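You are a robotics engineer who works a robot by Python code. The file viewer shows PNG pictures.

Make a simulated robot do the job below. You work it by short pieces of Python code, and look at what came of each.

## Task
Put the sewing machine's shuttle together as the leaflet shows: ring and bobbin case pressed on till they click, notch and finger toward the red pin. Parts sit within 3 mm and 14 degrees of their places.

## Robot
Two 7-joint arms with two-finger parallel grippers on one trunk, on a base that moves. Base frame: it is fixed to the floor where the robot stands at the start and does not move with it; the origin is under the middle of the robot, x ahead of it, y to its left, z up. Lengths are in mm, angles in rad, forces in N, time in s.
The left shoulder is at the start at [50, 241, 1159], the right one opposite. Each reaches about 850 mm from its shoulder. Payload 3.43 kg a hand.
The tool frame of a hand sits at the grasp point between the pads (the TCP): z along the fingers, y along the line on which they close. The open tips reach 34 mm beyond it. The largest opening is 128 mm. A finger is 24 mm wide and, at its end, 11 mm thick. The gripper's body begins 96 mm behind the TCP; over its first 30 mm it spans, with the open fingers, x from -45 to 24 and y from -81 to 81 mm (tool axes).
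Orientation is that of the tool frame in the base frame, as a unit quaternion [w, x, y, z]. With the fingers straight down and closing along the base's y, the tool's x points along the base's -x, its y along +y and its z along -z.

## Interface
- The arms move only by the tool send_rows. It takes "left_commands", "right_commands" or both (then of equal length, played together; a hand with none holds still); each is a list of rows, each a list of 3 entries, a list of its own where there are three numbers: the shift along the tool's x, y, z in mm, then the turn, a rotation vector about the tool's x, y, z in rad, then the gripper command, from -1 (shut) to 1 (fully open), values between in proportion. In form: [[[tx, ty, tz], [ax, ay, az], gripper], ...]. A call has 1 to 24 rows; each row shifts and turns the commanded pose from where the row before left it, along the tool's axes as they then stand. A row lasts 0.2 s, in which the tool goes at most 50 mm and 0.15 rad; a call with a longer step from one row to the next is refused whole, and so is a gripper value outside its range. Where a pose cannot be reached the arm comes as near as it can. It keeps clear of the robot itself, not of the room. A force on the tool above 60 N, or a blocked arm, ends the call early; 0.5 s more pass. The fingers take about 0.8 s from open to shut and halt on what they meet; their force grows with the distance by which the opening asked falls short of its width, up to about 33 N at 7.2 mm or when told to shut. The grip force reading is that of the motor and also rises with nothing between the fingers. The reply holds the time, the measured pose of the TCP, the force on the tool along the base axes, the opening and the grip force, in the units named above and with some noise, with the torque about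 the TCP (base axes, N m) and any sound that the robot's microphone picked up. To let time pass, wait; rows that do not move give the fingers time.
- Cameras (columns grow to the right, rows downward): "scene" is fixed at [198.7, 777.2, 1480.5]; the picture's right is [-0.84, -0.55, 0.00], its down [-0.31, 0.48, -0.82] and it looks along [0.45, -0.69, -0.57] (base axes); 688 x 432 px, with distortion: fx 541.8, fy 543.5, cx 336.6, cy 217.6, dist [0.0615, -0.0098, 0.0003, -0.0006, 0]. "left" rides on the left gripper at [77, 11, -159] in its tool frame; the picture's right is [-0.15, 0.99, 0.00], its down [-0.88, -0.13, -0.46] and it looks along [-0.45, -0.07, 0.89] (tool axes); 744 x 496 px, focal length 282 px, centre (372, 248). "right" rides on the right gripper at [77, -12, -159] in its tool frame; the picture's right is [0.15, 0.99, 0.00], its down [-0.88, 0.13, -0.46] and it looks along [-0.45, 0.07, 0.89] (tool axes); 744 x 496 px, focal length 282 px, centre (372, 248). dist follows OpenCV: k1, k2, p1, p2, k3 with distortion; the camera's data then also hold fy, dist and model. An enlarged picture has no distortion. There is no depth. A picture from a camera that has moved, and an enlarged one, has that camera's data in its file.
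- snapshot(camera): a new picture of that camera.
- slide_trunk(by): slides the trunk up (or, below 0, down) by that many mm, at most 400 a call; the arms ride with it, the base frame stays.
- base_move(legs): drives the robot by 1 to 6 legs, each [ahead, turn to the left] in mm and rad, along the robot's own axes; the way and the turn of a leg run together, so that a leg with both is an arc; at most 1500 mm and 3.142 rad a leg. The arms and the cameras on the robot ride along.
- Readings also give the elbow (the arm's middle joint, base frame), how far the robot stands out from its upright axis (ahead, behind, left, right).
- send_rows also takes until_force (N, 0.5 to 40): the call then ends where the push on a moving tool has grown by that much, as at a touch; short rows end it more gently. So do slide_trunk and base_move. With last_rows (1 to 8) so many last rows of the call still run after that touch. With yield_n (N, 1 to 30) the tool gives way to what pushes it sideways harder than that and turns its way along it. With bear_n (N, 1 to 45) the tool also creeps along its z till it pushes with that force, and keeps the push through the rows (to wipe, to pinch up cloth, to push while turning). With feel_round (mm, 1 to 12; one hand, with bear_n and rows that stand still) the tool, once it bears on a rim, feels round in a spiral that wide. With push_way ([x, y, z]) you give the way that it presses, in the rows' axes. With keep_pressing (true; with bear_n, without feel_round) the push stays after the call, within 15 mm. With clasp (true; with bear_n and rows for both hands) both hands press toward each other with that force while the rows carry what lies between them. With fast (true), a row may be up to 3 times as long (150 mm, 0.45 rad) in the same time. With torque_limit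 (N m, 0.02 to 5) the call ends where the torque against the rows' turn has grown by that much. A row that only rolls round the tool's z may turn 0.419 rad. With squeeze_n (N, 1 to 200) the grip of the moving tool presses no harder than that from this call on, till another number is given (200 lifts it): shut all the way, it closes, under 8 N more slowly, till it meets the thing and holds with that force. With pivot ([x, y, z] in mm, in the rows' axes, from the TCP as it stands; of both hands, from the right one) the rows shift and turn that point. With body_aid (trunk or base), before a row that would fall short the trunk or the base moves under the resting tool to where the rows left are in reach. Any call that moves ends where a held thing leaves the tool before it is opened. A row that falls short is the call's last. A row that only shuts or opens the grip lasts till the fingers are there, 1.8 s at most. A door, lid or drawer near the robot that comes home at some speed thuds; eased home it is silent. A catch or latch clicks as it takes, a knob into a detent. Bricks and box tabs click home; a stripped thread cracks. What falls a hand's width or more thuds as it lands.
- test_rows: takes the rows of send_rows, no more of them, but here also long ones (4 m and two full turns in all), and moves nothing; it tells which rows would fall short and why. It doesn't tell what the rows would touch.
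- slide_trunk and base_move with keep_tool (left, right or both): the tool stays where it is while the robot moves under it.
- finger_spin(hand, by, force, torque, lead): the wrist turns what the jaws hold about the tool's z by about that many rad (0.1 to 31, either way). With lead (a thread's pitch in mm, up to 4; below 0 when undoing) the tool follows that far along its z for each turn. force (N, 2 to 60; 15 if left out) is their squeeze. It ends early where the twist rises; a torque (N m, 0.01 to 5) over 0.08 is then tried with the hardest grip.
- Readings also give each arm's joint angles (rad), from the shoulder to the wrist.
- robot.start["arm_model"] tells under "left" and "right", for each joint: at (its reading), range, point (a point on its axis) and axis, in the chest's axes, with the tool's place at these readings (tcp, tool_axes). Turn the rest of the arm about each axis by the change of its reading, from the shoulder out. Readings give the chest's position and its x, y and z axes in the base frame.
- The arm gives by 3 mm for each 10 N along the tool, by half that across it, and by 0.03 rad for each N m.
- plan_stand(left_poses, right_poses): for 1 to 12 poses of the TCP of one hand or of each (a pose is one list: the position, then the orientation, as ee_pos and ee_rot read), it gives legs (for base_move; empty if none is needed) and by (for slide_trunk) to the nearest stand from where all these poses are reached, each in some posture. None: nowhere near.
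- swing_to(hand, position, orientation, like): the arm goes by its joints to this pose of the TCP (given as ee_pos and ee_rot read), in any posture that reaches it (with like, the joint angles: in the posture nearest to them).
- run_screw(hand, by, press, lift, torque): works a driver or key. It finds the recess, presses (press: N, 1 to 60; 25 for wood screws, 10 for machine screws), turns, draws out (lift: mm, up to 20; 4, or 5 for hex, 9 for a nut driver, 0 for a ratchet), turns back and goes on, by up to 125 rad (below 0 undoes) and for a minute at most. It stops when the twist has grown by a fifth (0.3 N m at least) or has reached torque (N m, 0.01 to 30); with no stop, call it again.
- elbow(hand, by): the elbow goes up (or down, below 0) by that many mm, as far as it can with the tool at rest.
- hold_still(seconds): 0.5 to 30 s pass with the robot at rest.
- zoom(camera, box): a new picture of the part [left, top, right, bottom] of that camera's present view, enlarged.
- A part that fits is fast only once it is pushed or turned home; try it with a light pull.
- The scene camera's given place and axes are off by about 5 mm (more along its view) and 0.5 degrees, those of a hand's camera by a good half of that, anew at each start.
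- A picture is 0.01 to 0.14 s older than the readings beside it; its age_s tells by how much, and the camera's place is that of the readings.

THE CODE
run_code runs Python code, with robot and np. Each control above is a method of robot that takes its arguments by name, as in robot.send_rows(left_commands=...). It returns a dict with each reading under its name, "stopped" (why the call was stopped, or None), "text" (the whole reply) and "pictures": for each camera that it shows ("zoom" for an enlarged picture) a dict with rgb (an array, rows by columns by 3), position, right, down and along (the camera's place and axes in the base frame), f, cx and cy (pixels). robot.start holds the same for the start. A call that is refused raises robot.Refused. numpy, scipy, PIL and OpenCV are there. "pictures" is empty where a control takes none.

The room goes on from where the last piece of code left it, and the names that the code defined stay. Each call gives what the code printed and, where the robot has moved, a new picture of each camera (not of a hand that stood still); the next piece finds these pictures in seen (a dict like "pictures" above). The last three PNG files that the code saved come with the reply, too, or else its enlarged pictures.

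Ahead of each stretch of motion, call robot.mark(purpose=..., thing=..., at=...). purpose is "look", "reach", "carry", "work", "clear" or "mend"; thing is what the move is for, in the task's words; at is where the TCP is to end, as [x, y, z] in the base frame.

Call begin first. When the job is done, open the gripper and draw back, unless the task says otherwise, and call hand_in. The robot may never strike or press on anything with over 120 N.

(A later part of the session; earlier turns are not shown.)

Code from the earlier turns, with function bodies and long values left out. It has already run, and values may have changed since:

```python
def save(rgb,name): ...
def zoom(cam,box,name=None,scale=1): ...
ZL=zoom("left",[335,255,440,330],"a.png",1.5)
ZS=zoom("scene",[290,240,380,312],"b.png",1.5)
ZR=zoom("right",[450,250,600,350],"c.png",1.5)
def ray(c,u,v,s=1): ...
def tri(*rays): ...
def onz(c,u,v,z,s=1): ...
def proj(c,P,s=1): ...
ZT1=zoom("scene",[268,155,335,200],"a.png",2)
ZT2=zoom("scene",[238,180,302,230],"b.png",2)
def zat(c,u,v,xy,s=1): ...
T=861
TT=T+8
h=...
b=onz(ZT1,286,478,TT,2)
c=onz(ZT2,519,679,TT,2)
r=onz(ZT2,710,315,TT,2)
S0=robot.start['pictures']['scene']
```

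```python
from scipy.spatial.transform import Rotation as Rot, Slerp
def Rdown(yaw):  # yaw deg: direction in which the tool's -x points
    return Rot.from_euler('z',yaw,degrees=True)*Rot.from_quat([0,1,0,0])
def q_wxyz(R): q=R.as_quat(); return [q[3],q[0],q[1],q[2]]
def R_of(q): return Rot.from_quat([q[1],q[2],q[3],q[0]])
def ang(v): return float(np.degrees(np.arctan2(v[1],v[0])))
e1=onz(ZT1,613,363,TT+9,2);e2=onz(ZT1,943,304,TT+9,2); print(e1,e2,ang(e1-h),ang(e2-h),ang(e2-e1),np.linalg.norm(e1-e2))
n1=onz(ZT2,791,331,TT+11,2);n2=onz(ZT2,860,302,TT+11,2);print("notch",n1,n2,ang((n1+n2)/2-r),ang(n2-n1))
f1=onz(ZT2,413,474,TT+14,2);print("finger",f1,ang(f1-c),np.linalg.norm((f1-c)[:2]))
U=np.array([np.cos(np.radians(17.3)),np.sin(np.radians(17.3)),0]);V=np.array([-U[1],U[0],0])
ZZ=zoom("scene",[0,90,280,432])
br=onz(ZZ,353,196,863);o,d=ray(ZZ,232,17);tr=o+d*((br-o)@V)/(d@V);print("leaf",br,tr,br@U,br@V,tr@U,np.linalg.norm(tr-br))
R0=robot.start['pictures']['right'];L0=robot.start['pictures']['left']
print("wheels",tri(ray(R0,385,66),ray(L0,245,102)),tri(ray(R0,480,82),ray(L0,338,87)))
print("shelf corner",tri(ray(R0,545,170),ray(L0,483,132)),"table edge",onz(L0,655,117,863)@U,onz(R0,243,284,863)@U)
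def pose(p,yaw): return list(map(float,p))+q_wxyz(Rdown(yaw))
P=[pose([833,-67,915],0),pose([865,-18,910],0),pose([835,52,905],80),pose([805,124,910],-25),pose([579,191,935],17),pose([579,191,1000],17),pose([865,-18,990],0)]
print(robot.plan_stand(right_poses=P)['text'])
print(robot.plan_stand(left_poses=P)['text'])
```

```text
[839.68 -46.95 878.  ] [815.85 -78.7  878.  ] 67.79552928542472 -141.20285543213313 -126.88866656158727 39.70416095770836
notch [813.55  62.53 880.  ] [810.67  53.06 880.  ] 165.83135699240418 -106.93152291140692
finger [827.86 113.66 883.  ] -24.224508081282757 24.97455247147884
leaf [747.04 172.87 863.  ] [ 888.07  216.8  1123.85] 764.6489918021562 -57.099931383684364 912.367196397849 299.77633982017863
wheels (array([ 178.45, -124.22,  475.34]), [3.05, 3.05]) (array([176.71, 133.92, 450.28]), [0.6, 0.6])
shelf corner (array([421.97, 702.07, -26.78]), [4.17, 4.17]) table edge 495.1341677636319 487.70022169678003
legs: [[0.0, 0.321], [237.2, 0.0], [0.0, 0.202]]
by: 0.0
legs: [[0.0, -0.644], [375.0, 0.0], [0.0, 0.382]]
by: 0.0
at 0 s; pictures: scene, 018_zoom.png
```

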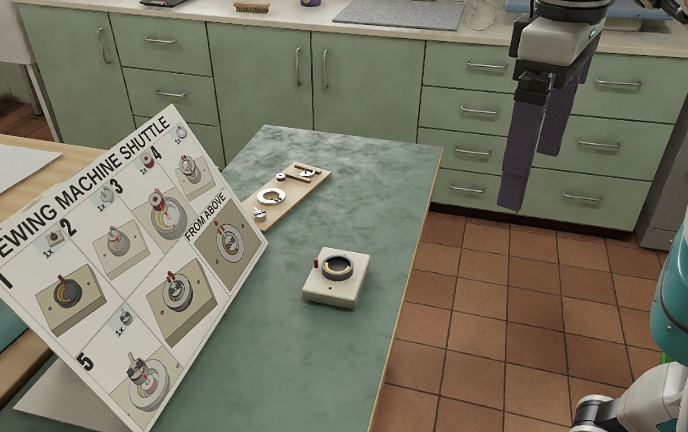

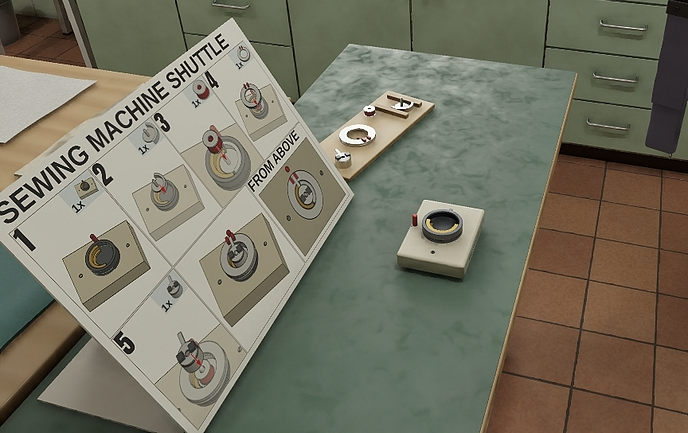

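```python
last=robot.start
def show(r):
    print("stopped:",r.get('stopped'),"| t",r.get('time_s'))
    R=R_of(r['right_ee_rot']); M=R.as_matrix()
    print(" pos",np.array(r['right_ee_pos']),"yaw %.2f"%ang(-M[:,0]),"zaxis",np.round(M[:,2]*1000,1),"w",r['right_gripper_width'],"gf",r['right_grip_force'])
    print(" F",np.array(r['right_ft_force']),"T",np.array(r['right_torque']),"q",np.array(r['right_joint angles']),"elbow",np.array(r['right_elbow']),"chest",r.get('chest position'))
robot.mark(purpose="reach",thing="shuttle hook",at=[833,-67,918])
last=robot.base_move(legs=[[210,0.43]])
print(last['text'])
```

```text
time_s: 2.1
left_ee_pos: [398.2, 364.9, 1194.3]
left_ee_rot: [0.0, -0.214, 0.977, 0.0]
left_ft_force: [0.7, -0.3, 0.5]
left_torque: [0.01, -0.03, 0.03]
left_gripper_width: 128.2
left_grip_force: 0.1
left_joint angles: [-0.246, 2.393, 0.925, 1.95, -0.635, 1.663, -2.217]
left_elbow: [130.7, 498.2, 1382.9]
right_ee_pos: [577.8, 72.2, 1164.7]
right_ee_rot: [0.0, -0.213, 0.977, 0.001]
right_ft_force: [0.2, -0.1, -1.1]
right_torque: [-0.02, 0.0, -0.01]
right_gripper_width: 127.8
right_grip_force: 0.0
right_joint angles: [1.944, 0.576, -1.19, 1.847, -1.063, 2.011, -1.691]
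right_elbow: [642.2, -187.7, 1263.4]
trunk travel left (down, up): [-330.0, 71.0]
robot x, y, heading: [208.1, 48.2, 0.435]
stands out: [393.0, 280.0, 512.0, 461.0]
chest position: [206.7, 44.7, 1158.6]
chest axes: [[0.9079, 0.4191, 0.0002], [-0.4191, 0.9079, 0.0], [-0.0002, -0.0001, 1.0]]
at 2 s; pictures: scene, right, left
```

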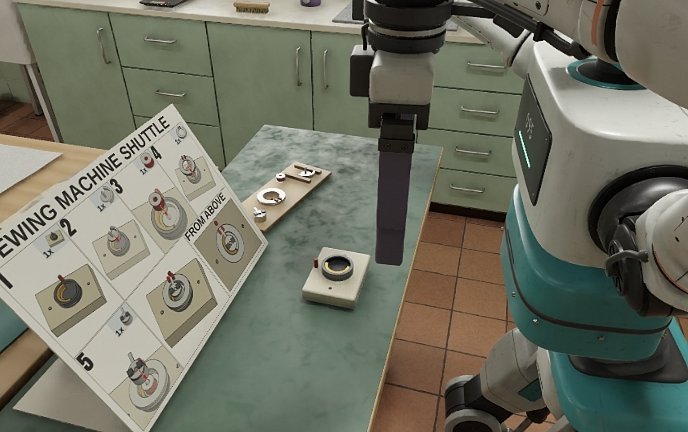

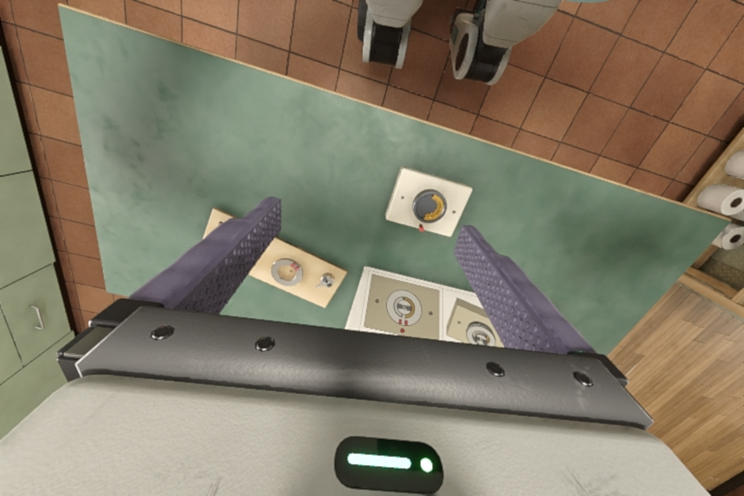

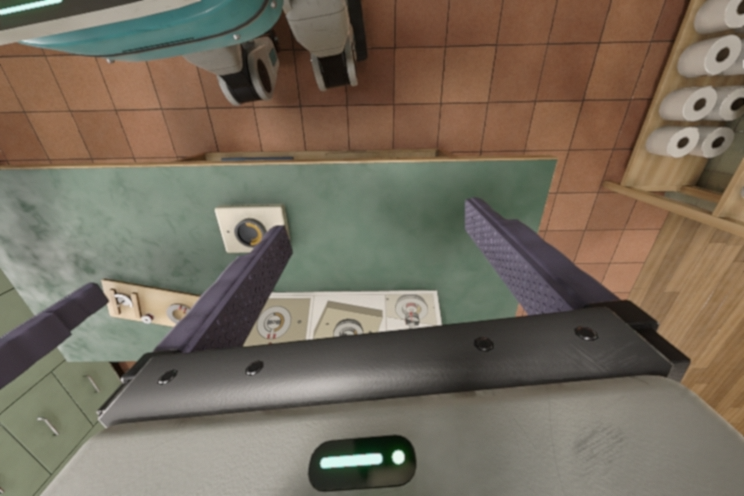

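```python
A_race=zoom("right",[383,162,478,242],"a.png",1.5)
A_tray=zoom("right",[262,245,352,310],"b.png",1.5)
A_leaf=zoom("right",[362,275,445,340],"c.png",1.5)
A_pose=(np.array(last['right_ee_pos']),last['right_ee_rot'])
for z in (A_race,A_tray,A_leaf): print({k:v for k,v in z.items() if k!='rgb'})
rr=robot.snapshot(camera="right"); print(rr.keys(), rr['text'])
```

```text
{'position': array([ 513.4,   28.6, 1323.7]), 'right': array([-0.55,  0.84,  0.  ]), 'down': array([0.75, 0.49, 0.45]), 'along': array([ 0.38,  0.25, -0.89]), 'f': 1750.4, 'cx': 9.3, 'cy': 533.2, 'age_s': 0.052}
{'position': array([ 513.4,   28.6, 1323.7]), 'right': array([-0.55,  0.84,  0.  ]), 'down': array([0.75, 0.49, 0.45]), 'along': array([ 0.38,  0.25, -0.89]), 'f': 2154.3, 'cx': 868.0, 'cy': 22.9, 'age_s': 0.052}
{'position': array([ 513.4,   28.6, 1323.7]), 'right': array([-0.55,  0.84,  0.  ]), 'down': array([0.75, 0.49, 0.45]), 'along': array([ 0.38,  0.25, -0.89]), 'f': 2154.3, 'cx': 131.6, 'cy': -206.0, 'age_s': 0.052}
dict_keys(['stopped', 'text', 'taken', 'pictures']) taken
at 2 s; pictures: a.png, b.png, c.png
```

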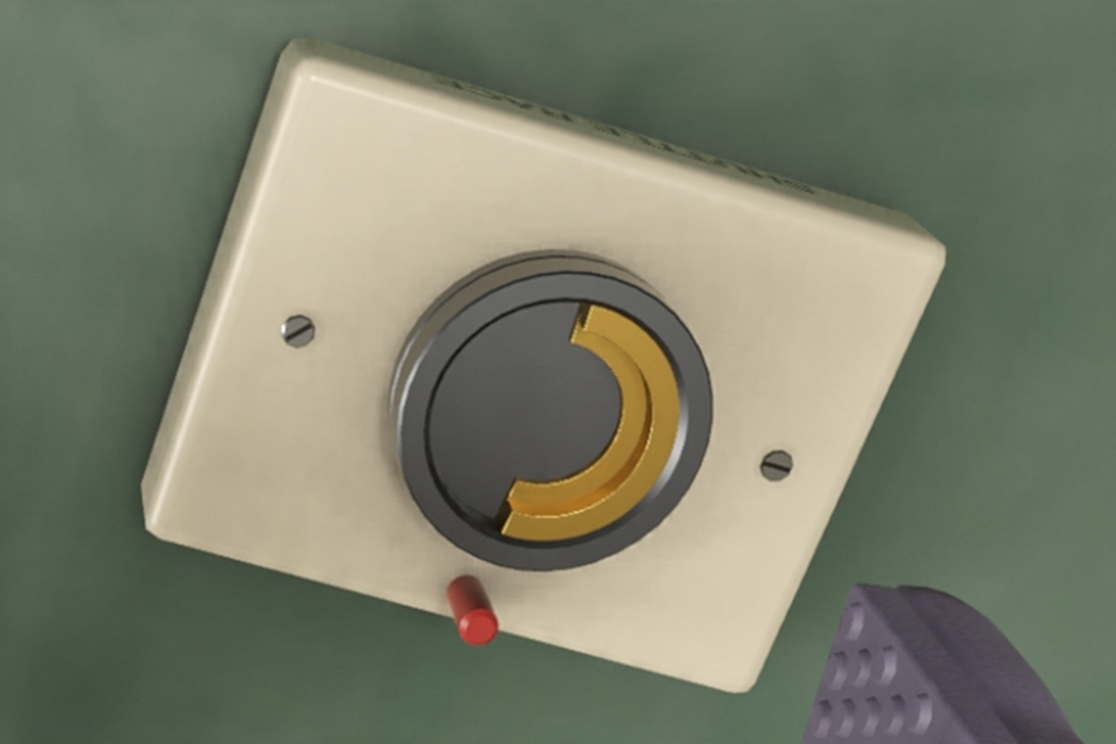

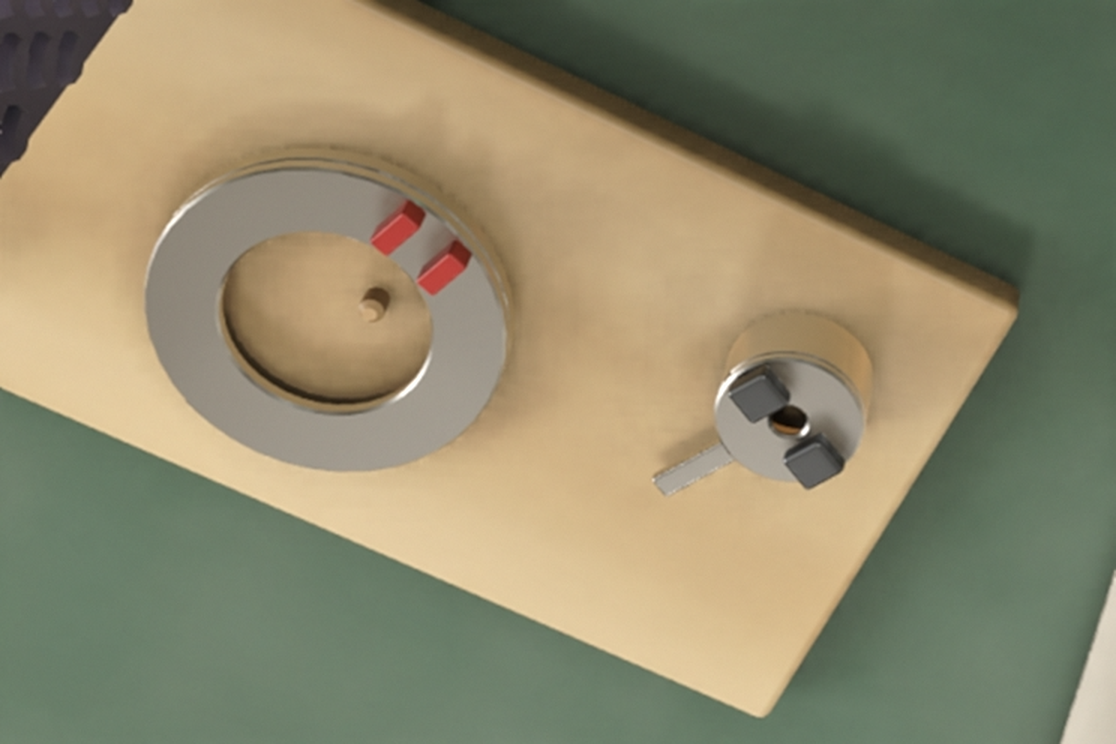

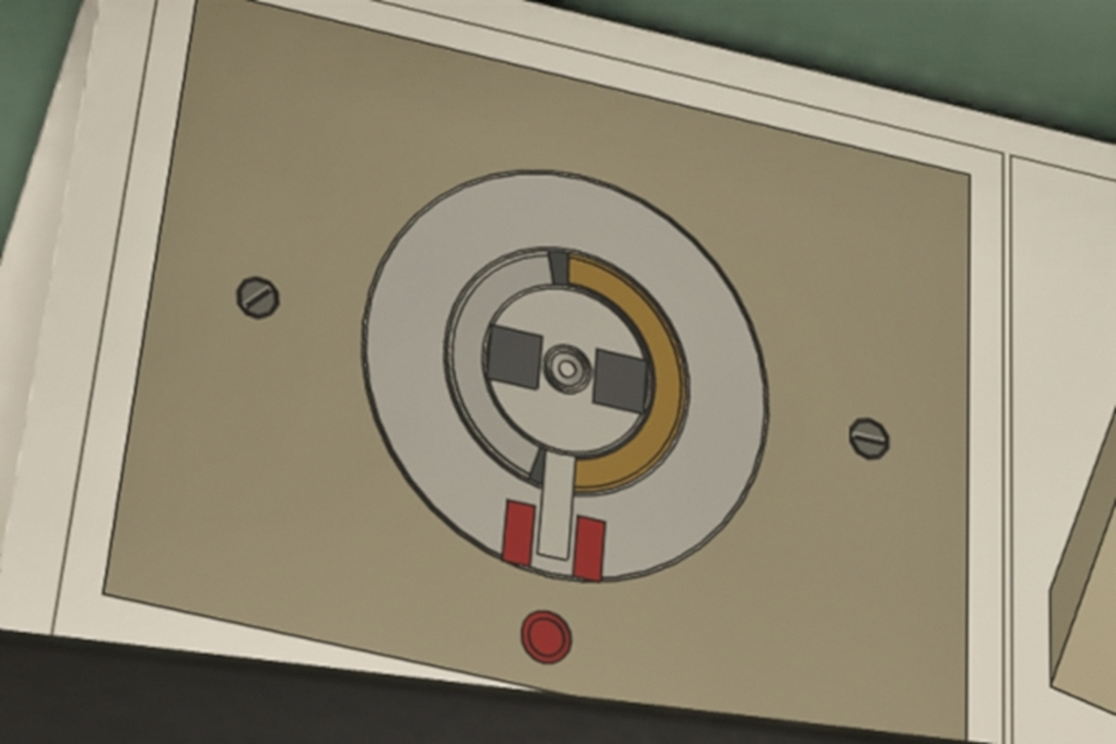

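```python
AL_tray=zoom("left",[98,272,188,332],"a.png",1.5)
AL_race=zoom("left",[205,200,295,260])
F0a=zoom("right",[215,185,305,245],"b.png",1.5)
F0b=zoom("right",[435,215,525,275],"c.png",1.5)
```

```text
at 2 s; pictures: a.png, b.png, c.png
```

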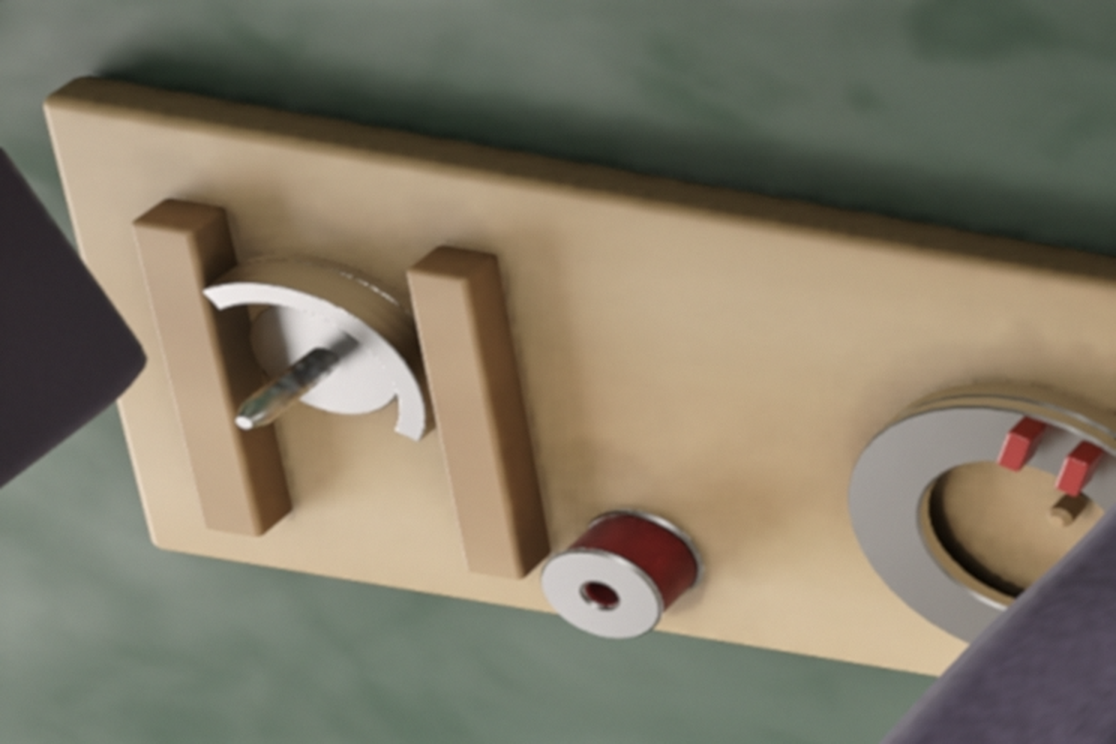

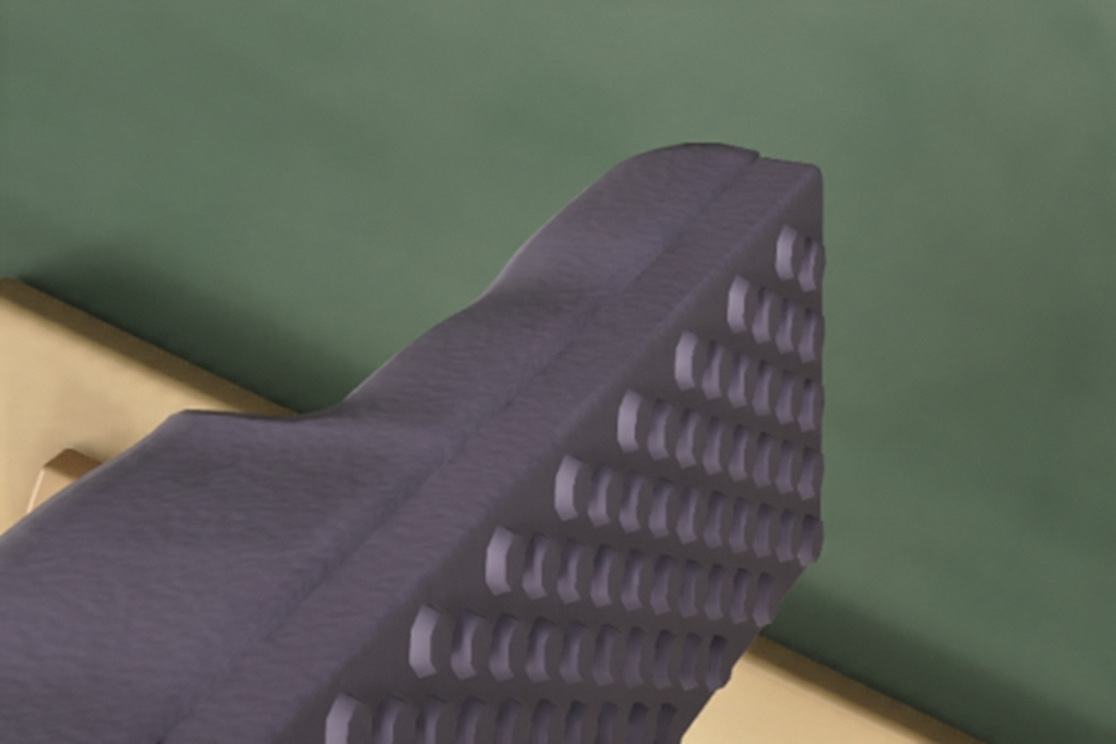

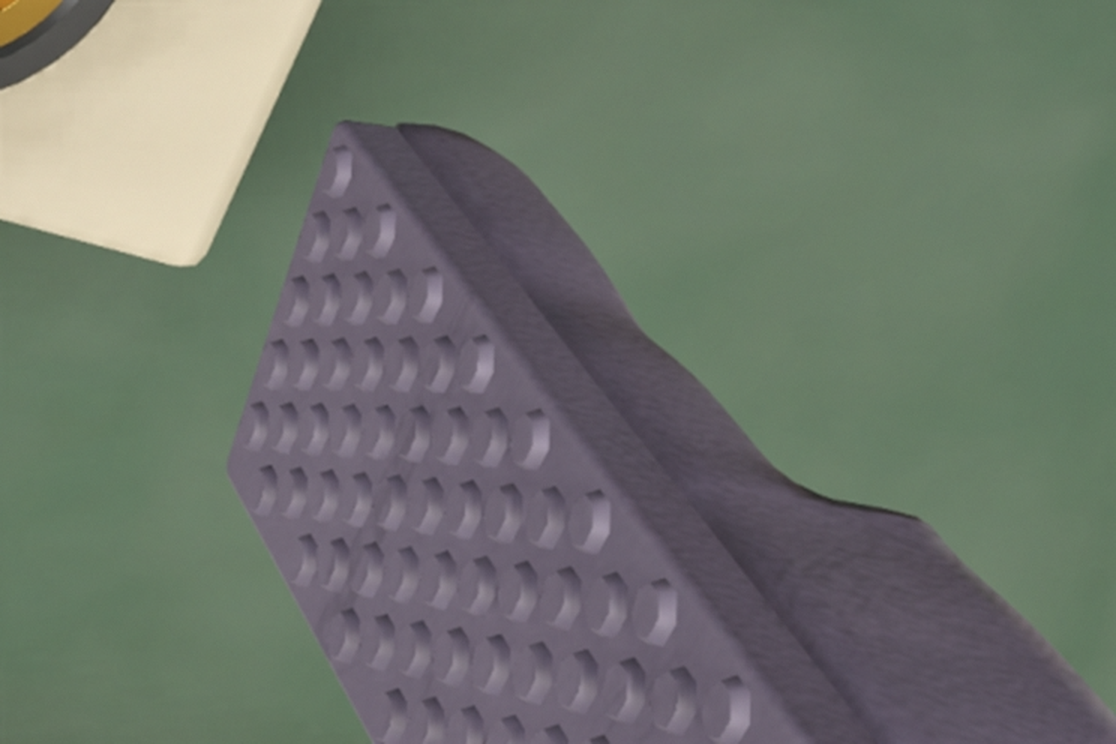

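```python
def cam_in_tool(c,pos,q):
    M=R_of(q).as_matrix().T
    d=dict(c); d['position']=M@(c['position']-pos)
    for k in('right','down','along'): d[k]=M@c[k]
    return d
ta=cam_in_tool(F0a,*A_pose);tb=cam_in_tool(F0b,*A_pose)
print(ta['position'],ta['right']*100,ta['down']*100,ta['along']*100)
t0=cam_in_tool(R0,np.array(robot.start['right_ee_pos']),robot.start['right_ee_rot']);print(t0['position'],t0['right']*100,t0['down']*100,t0['along']*100)
print(onz(ta,822,166,34,1.5),onz(ta,821,553,34,1.5),onz(tb,343,119,34,1.5),onz(tb,227,469,34,1.5))
for n,a,b,c_ in [("screwL",(704,343),(470,433),(777,466)),("screwR",(313,496),(601,131),(298,331)),("pin",(585,602),(343,171),(479,627)),("race",(508,461),(538,221),(554,421))]:
    print(n,tri(ray(ZL,*a,1.5),ray(ZS,*b,1.5),ray(A_race,*c_,1.5)),tri(ray(ZS,*b,1.5),ray(A_race,*c_,1.5)))
print("case",tri(ray(ZT2,510,578,2),ray(A_tray,789,421,1.5)))
print("peg",tri(ray(ZT2,713,309,2),ray(A_tray,369,311,1.5),ray(AL_tray,1060,517,1.5)))
print("n1",tri(ray(ZT2,791,331,2),ray(A_tray,441,273,1.5),ray(AL_tray,1075,476,1.5)))
print("stud",tri(ray(ZT1,761,228,2),ray(AL_tray,243,423,1.5)))
print("bob",tri(ray(ZT1,281,395,2),ray(AL_tray,600,595,1.5)))
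print("rim1",tri(ray(ZT1,612,363,2),ray(AL_tray,418,441,1.5)))
print("rim2",tri(ray(ZT1,944,304,2),ray(AL_tray,203,291,1.5)))
print("rail",tri(ray(ZT1,831,499,2),ray(AL_tray,465,279,1.5)))
print("traycorner",tri(ray(ZT1,1266,324,2),ray(AL_tray,45,103,1.5)))
```

```text
[  76.64  -12.53 -159.06] [14.86 98.88  0.05] [-88.1   13.26 -45.43] [-44.93   6.71  89.08]
[  77.9  -13.3 -160.5] [14.63 98.93 -0.05] [-88.12  13.01 -45.45] [-44.96   6.69  89.07]
[  8.57 -67.02  34.  ] [-15.58 -66.98  34.  ] [ 8.35 65.14 34.  ] [-15.49  64.87  34.  ]
screwL (array([570.58, 230.45, 882.87]), [2.85, 1.94, 2.09]) (array([571.16, 228.51, 883.11]), [1.08, 1.08])
screwR (array([597.1 , 145.03, 883.42]), [3.25, 2.07, 2.13]) (array([597.52, 142.94, 883.84]), [0.96, 0.96])
pin (array([619.9 , 198.88, 899.73]), [3.31, 2.01, 2.18]) (array([620.46, 196.69, 900.16]), [0.78, 0.78])
race (array([583.77, 187.62, 896.34]), [3.2, 1.94, 2.11]) (array([584.23, 185.44, 896.58]), [0.74, 0.74])
case (array([807.76, 121.21, 880.58]), [0.3, 0.3])
peg (array([832.82,  56.71, 869.5 ]), [3.49, 2.07, 5.21])
n1 (array([815.58,  63.01, 875.87]), [3.5, 2.07, 5.19])
stud (array([817.41, -48.42, 899.57]), [2.33, 2.33])
bob (array([850.49,  -2.4 , 889.85]), [2.27, 2.27])
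rim1 (array([825.45, -30.4 , 888.32]), [2.3, 2.3])
rim2 (array([800.64, -59.85, 889.76]), [2.15, 2.15])
rail (array([787.6 , -19.75, 888.4 ]), [2.23, 2.23])
traycorner (array([773.21, -84.14, 884.36]), [1.93, 1.93])
at 2 s; pictures: none, as the robot has not moved
```

```python
from scipy.interpolate import CubicSpline, PchipInterpolator
def g_of(w): return float(np.clip(w/64-1,-1,1))
grip=1.0
def cur(): return np.array(last['right_ee_pos'],float),R_of(last['right_ee_rot'])
def yaw_of(R): return ang(-R.as_matrix()[:,0])
def rows_from(poses,grips,start=None):
    p,R=start or cur(); rows=[]
    for (p1,R1),g in zip(poses,grips):
        rows.append([[float(x) for x in R.inv().apply(p1-p)],[float(x) for x in (R.inv()*R1).as_rotvec()],float(g)]); p,R=p1,R1
    return rows
def prof(n,a=0.25):
    t=(np.arange(n)+0.5)/n; v=np.minimum(1,np.minimum(t,1-t)/a); return np.cumsum(v)/v.sum()
def bez(P,s):
    P=[np.array(p,float) for p in P]
    while len(P)>1: P=[a*(1-s)+b*s for a,b in zip(P[:-1],P[1:])]
    return P[0]
def plan(ctrl,dyaw=0,n=None,g=None,step=30,start=None):
    """Bezier from the present pose through control points, turning by dyaw deg, ending upright."""
    p0,Ra=start or cur(); y0=yaw_of(Ra); tilt=(Ra*Rdown(y0).inv()).as_rotvec()
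    ss=np.linspace(0,1,200); pts=np.array([bez([p0]+list(ctrl),s) for s in ss])
    L=np.r_[0,np.cumsum(np.linalg.norm(np.diff(pts,axis=0),axis=1))]+ss*1e-6
    if n is None: n=int(np.clip(np.ceil(max(L[-1]/step,abs(np.radians(dyaw))/0.145)/0.8),2,24))
    poses=[]
    for s in prof(n,0.2):
        poses.append((np.array([np.interp(s*L[-1],L,pts[:,k]) for k in range(3)]),Rot.from_rotvec(tilt*(1-s))*Rdown(y0+dyaw*s)))
    gs=[grip if g is None else g]*n if not callable(g) else [g(i,n) for i in range(n)]
    return rows_from(poses,gs,(p0,Ra))
def send(rows,verbose=False,**kw):
    global last,grip
    last=robot.send_rows(right_commands=rows,**kw); grip=rows[-1][2]
    show(last)
    extra=[l for l in last['text'].split("\n") if not l.startswith(("left_","right_","time_s","trunk","robot x","stands","chest"))]
    if extra: print(" extra:",extra)
    if verbose: print(last['text'])
    return last
y0=yaw_of(cur()[1])
rows=plan([[790,-60,1130],[834,-69,975]],dyaw=-110-y0,g=lambda i,n: 1+(g_of(36)-1)*min(1,(i+1)/(n*0.7)))
print(len(rows),max(np.linalg.norm(r[1]) for r in rows))
print(robot.test_rows(right_commands=rows)['text'])
```

```text
21 0.1397525645435893
every row is in reach
at 2 s; pictures: scene
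```

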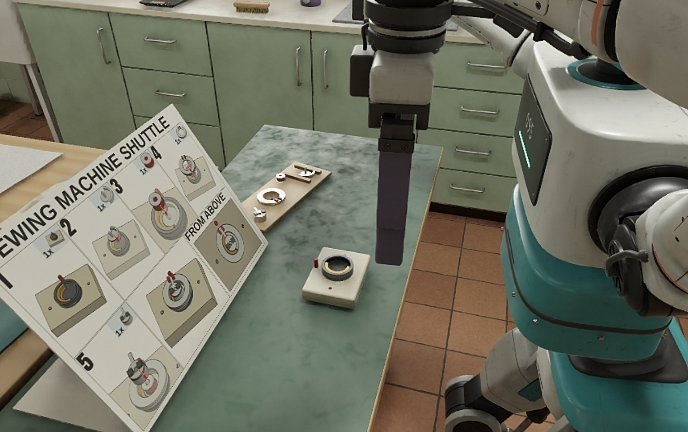

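```python
rows=plan([[790,-60,1130],[830,-64,975]],dyaw=-110-y0,g=lambda i,n: 1+(g_of(44)-1)*min(1,(i+1)/(n*0.7)))
robot.mark(purpose="reach",thing="shuttle hook",at=[830,-64,914])
send(rows)
```

```text
stopped: None | t 6.7
 pos [833.7 -63.  975. ] yaw -110.04 zaxis [   -5.6     1.  -1000. ] w 44.2 gf 0.1
 F [0.5 0.5 0.3] T [0.05 0.01 0.02] q [ 1.95  0.9  -1.99  1.41 -1.32  1.5  -0.34] elbow [ 628.6 -280.2 1225.9] chest [207.2, 44.8, 1158.5]
 extra: ["right joints allow a turn about the tool's z of: [3.316, -2.618]"]
at 7 s; pictures: scene, right
```

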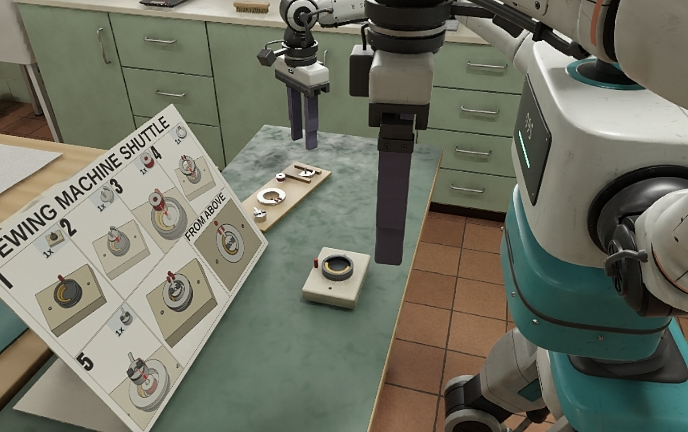

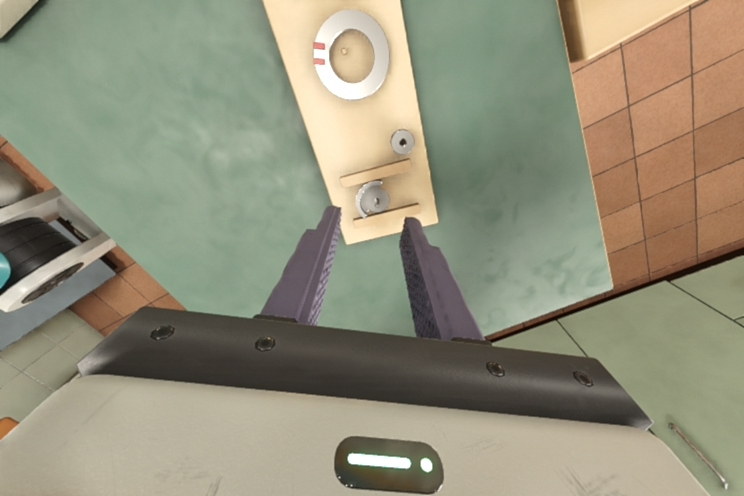

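```python
B_pose=(np.array(last['right_ee_pos']),last['right_ee_rot'])
B_hook=zoom("right",[318,168,438,256],"a.png",2)
B_bob=zoom("right",[345,120,445,190],"b.png",1.5)
B_ring=zoom("right",[295,5,410,105],"c.png",1.5)
t=cam_in_tool(B_hook,*B_pose);print(t['position'],t['right']*100,t['down']*100,t['along']*100)
```

```text
[  76.43  -13.28 -157.7 ] [14.83 98.9  -0.24] [-87.97  13.08 -45.71] [-45.18   6.99  88.94]
at 7 s; pictures: a.png, b.png, c.png
```

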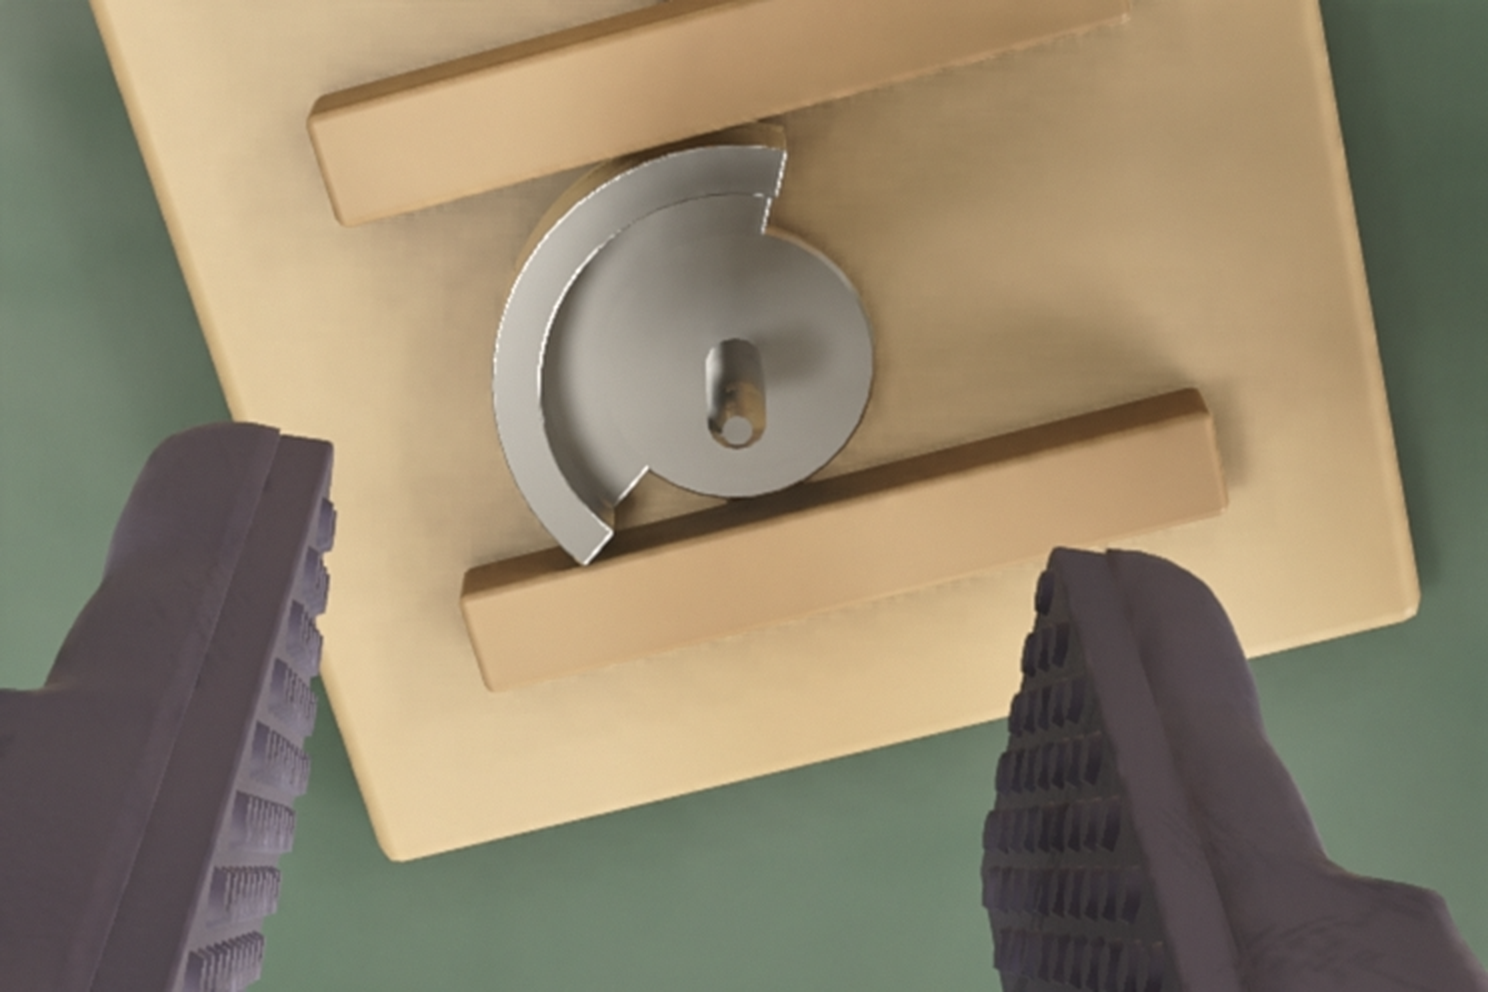

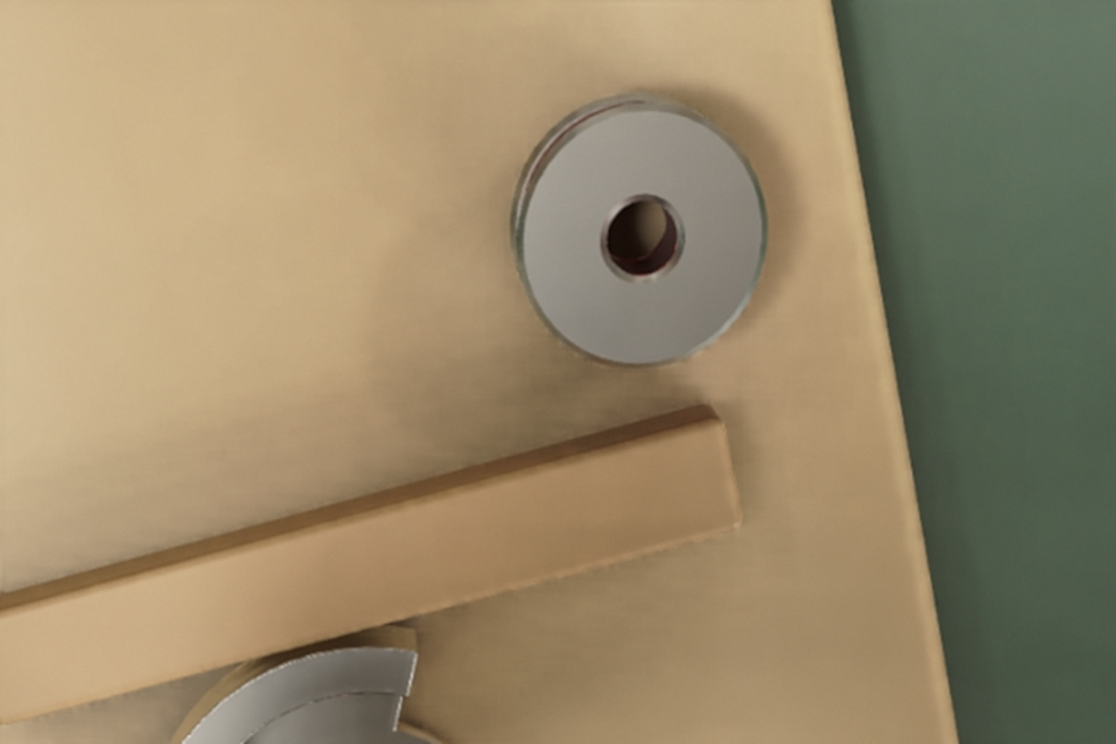

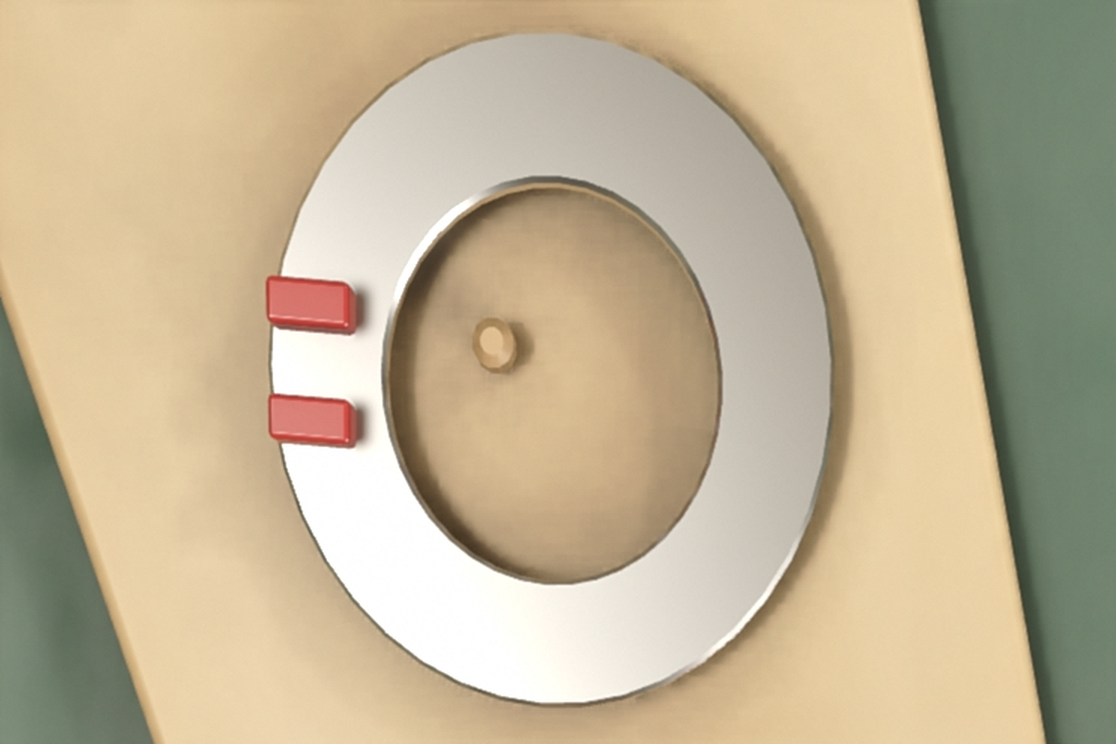

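```python
BS=zoom("scene",[260,120,355,190],"a.png",2)
BS2=zoom("scene",[240,10,370,155],"b.png",2)
BL=robot.snapshot(camera="left")['pictures']['left']; save(BL['rgb'],"c.png")
```

```text
at 7 s; pictures: a.png, b.png, c.png
```

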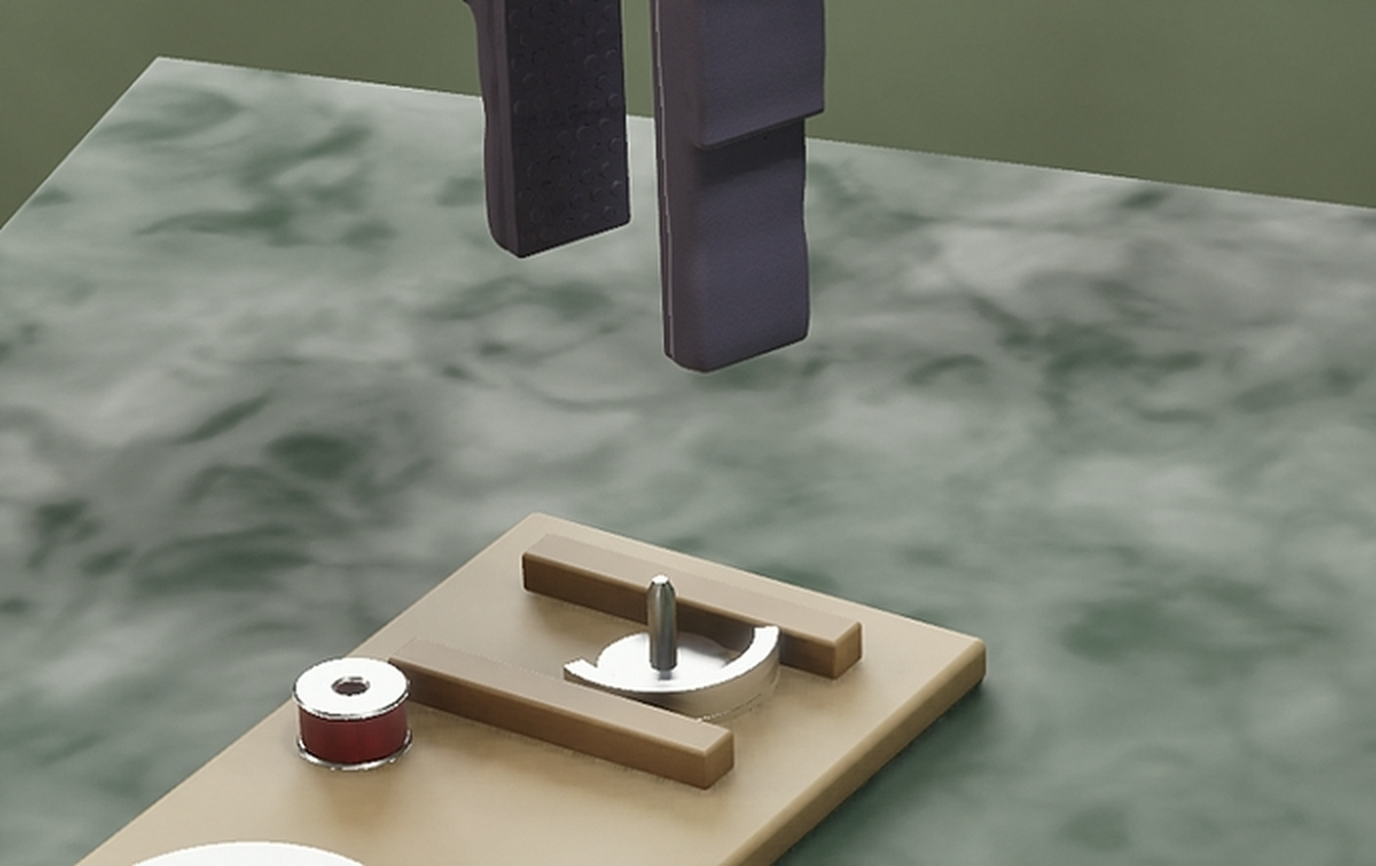

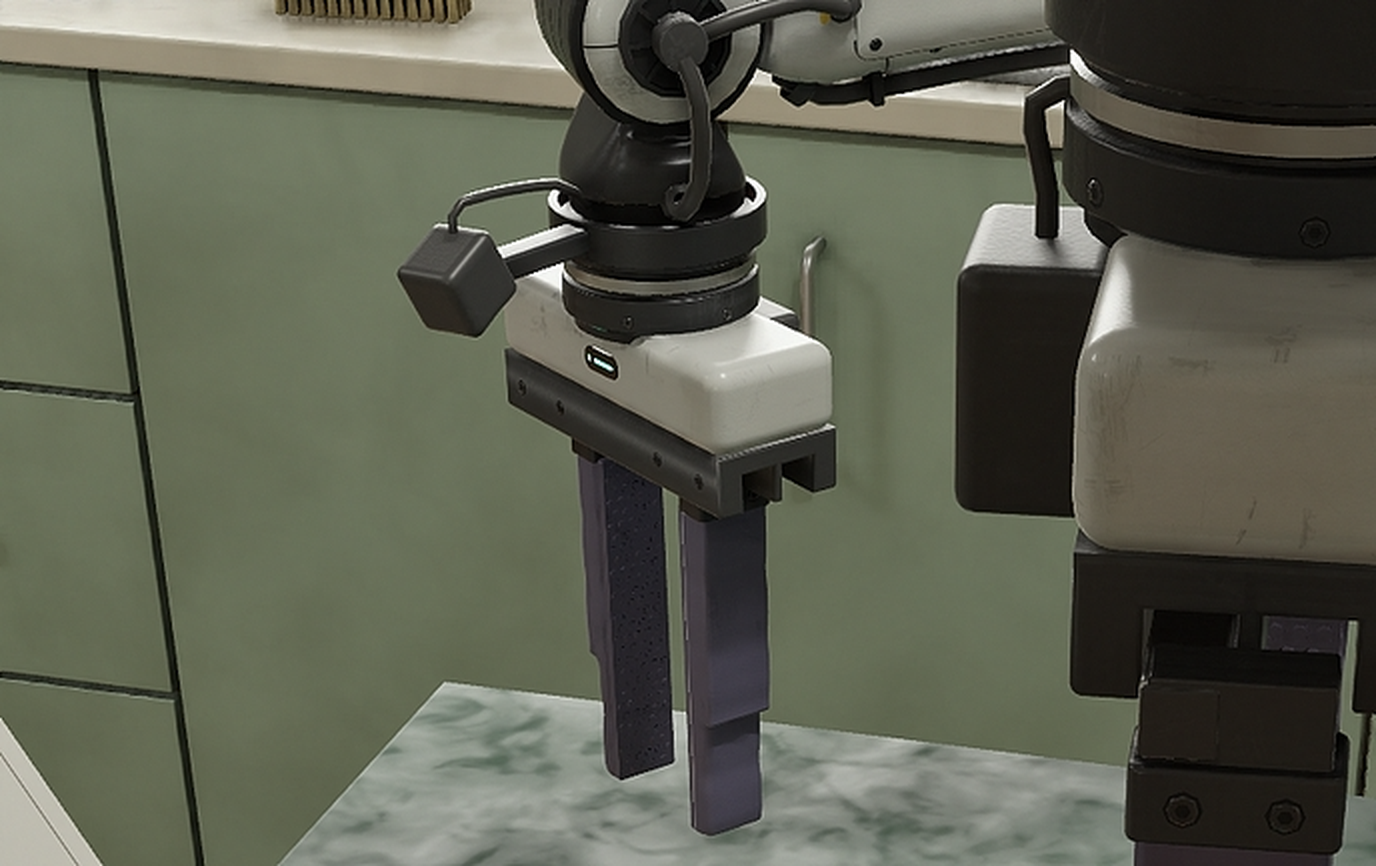

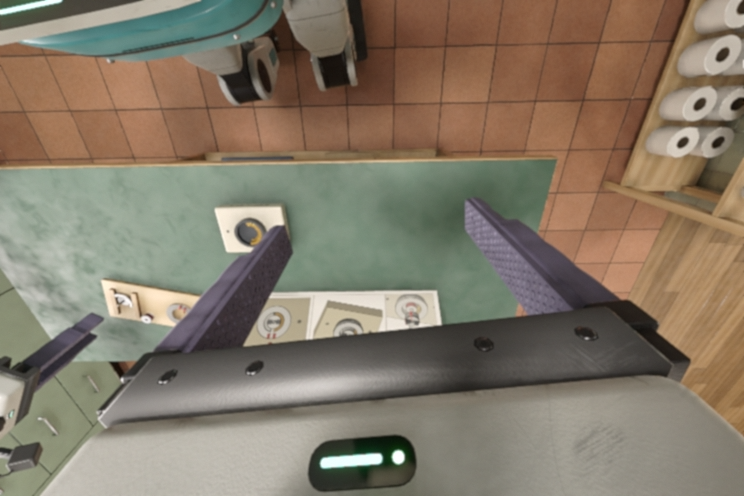

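```python
from scipy.optimize import least_squares
def camR(c):
    return Rot.from_matrix(np.stack([c['right'],c['down'],c['along']],1))
HE=[]
def add_he(c,pos,q):
    R=R_of(q); HE.append((R.inv().apply(c['position']-np.array(pos)),R.inv()*camR(c)))
add_he(R0,robot.start['right_ee_pos'],robot.start['right_ee_rot']);add_he(A_race,*A_pose);add_he(B_hook,*B_pose)
def Xhe(): return np.mean([h[0] for h in HE]+[[77,-12,-159]]*3,0),Rot.concatenate([h[1] for h in HE]).mean()
def tool_from_cam(c):
    xp,xr=Xhe(); R=camR(c)*xr.inv(); return c['position']-R.apply(xp),R
def corr(c,x):
    R=camR(c); d=dict(c); d['position']=c['position']+R.apply(x[:3]); M=(R*Rot.from_rotvec(x[3:6]/1000)).as_matrix()
    d['right'],d['down'],d['along']=M.T; return d
OBS=[]  # name, cam kind, view id, cam, u, v, scale
def ob(name,kind,view,c,u,v,s,sig=1.0): OBS.append((name,kind,view,c,u,v,s,sig))
for n,a,b,c_ in [("screwL",(704,343),(470,433),(777,466)),("screwR",(313,496),(601,131),(298,331)),("pin",(585,602),(343,171),(479,627)),("race",(508,461),(538,220),(554,421))]:
    ob(n,'L','L0',ZL,*a,1.5);ob(n,'S','S',ZS,*b,1.5);ob(n,'R','A',A_race,*c_,1.5)
for n,a,b,c_,C,s in [("stud",(761,228),(243,423),(737,431),B_hook,2),("bob",(281,395),(600,595),(642,238),B_bob,1.5),("rim1",(612,363),(418,441),(785,151),B_hook,2),("rim2",(944,304),(203,291),(584,565),B_hook,2),("railA",(831,499),(465,279),(310,118),B_hook,2),("trayc",(1264,323),(45,103),(394,860),B_hook,2)]:
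    sg=2.5 if n in("railA","trayc") else 1
    ob(n,'S','S',ZT1,*a,2,sg);ob(n,'L','LA',AL_tray,*b,1.5,sg);ob(n,'R','B',C,*c_,s,sg)
for n,a,b,c_,d in [("peg",(713,309),(369,311),(1060,517),(492,342)),("n1",(791,331),(441,273),(1075,476),(308,301)),("n2",(860,302),(395,233),(1018,452),(309,417))]:
    ob(n,'S','S',ZT2,*a,2);ob(n,'R','A',A_tray,*b,1.5);ob(n,'L','LA',AL_tray,*c_,1.5);ob(n,'R','B',B_ring,*d,1.5)
ob("case",'S','S',ZT2,510,578,2);ob("case",'R','A',A_tray,789,421,1.5)
# finger corners: kind, cam, hand-cam of that moment, view, width, sx, sy, u, v, s
FOBS=[('R',F0a,F0a,'A',127.8,1,-1,822,166,1.5),('R',F0a,F0a,'A',127.8,-1,-1,821,553,1.5),('R',F0b,F0b,'A',127.8,1,1,343,119,1.5),('R',F0b,F0b,'A',127.8,-1,1,227,469,1.5),
('R',B_hook,B_hook,'B',44.1,1,-1,334,441,2),('R',B_hook,B_hook,'B',44.1,1,1,1054,546,2),
('S',BS,B_hook,'B',44.1,1,1,522,258,2),('S',BS,B_hook,'B',44.1,-1,1,630,222,2),('S',BS,B_hook,'B',44.1,1,-1,665,354,2)]
def BA(verbose=True,vs=(0.3,0.7)):
    global CAL,PTS,VIEW,FING
    names=sorted({o[0] for o in OBS}); views=sorted({o[2] for o in OBS if o[2]!='S'}|{f[3] for f in FOBS})
    P0=np.array([tri(*[ray(o[3],*o[4:7]) for o in OBS if o[0]==n])[0] for n in names])
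    xp,xr=Xhe()
    def un(x):
        cal={'S':x[0:6],'R':x[6:12],'L':x[12:18]}; fing=x[18:21]
        vw={v:x[21+6*i:27+6*i] for i,v in enumerate(views)}; vw['S']=np.zeros(6)
        P=x[21+6*len(views):].reshape(-1,3)+P0
        return cal,fing,vw,dict(zip(names,P))
    def res(x,pr=False):
        cal,fing,vw,P=un(x); r=[]; cache={}
        def cc(c,k,v):
            if id(c) not in cache: cache[id(c)]=corr(c,cal[k]+vw[v])
            return cache[id(c)]
        for n,k,v,c,u,w,s,sig in OBS:
            e=(proj(cc(c,k,v),P[n],s)[0]-[u,w])/s; r+=list(e/sig)
            if pr and np.abs(e).max()>1.5: print("  res",n,v,e)
        for k,c,hc,v,wd,sx,sy,u,w,s in FOBS:
            h=corr(hc,vw[v]); R=camR(h)*xr.inv(); p=h['position']-R.apply(xp)
            Q=p+R.apply([sx*(12+fing[0]),sy*(wd/2+fing[1]),34+fing[2]])
            e=(proj(cc(c,k,v if k=='R' else 'S'),Q,s)[0]-[u,w])/s; r+=list(e/1.2)
            if pr and np.abs(e).max()>1.5: print("  fres",k,v,sx,sy,e)
        r+=list(cal['S']/[4,4,7,7,7,7])+list(cal['R']/[2.5,2.5,3.5,4,4,4])+list(cal['L']/[2.5,2.5,3.5,4,4,4])+list(fing/[0.4,3,0.4])
        for v in views: r+=list(vw[v]/np.repeat(vs,3))
        return np.array(r)
    sol=least_squares(res,np.zeros(21+6*len(views)+P0.size),method='lm')
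    CAL,FING,VIEW,PTS=un(sol.x)
    if verbose:
        sd=np.sqrt(np.diag(np.linalg.inv(sol.jac.T@sol.jac)))
        print("cost",sol.cost,"n",len(sol.fun)-len(sol.x)); res(sol.x,True); print(CAL,"sdR",sd[6:12],"fing",FING); print(VIEW)
        for i,n in enumerate(names): print(n,PTS[n],sd[21+6*len(views)+3*i:][:3])
BA()
print(tool_from_cam(B_hook)[0],Xhe()[0])
```

```text
cost 13.512751155606242 n 64
{'S': array([-1.99,  3.46, -1.12, -2.88,  1.03, -3.57]), 'R': array([ 1.77, -2.77,  2.52,  1.88, -2.04, -2.11]), 'L': array([-3.88, -1.36,  0.07,  2.69, -1.05, -1.79])} sdR [0.37 0.35 0.56 1.43 1.61 0.75] fing [-0.23  0.83 -0.1 ]
{'A': array([-0.05,  0.04,  0.  , -0.05, -0.13, -0.12]), 'B': array([-0.06, -0.02, -0.02,  0.11, -0.13,  0.08]), 'L0': array([-0.01, -0.07,  0.  ,  0.21, -0.02,  0.07]), 'LA': array([-0.04,  0.05, -0.  , -0.13, -0.01, -0.12]), 'S': array([0., 0., 0., 0., 0., 0.])}
bob [868.98 -20.24 869.16] [0.37 0.36 0.69]
case [809.36 121.83 871.59] [0.49 0.45 0.77]
n1 [817.04  60.92 869.29] [0.36 0.36 0.65]
n2 [814.32  51.36 869.24] [0.36 0.36 0.64]
peg [834.22  54.74 863.03] [0.37 0.37 0.66]
pin [619.99 197.88 892.49] [0.44 0.53 0.89]
race [583.53 186.42 889.36] [0.43 0.52 0.91]
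railA [806.43 -40.51 865.52] [0.47 0.5  0.83]
rim1 [844.57 -50.64 866.35] [0.37 0.37 0.68]
rim2 [820.53 -83.01 866.34] [0.37 0.39 0.68]
screwL [570.27 229.57 875.58] [0.45 0.59 0.93]
screwR [597.03 143.57 876.14] [0.43 0.47 0.9 ]
stud [836.71 -69.8  877.65] [0.37 0.38 0.67]
trayc [ 795.35 -111.97  857.57] [0.51 0.63 0.9 ]
[833.01 -63.64 973.82] [  76.99  -12.52 -159.04]
at 7 s; pictures: none, as the robot has not moved
```

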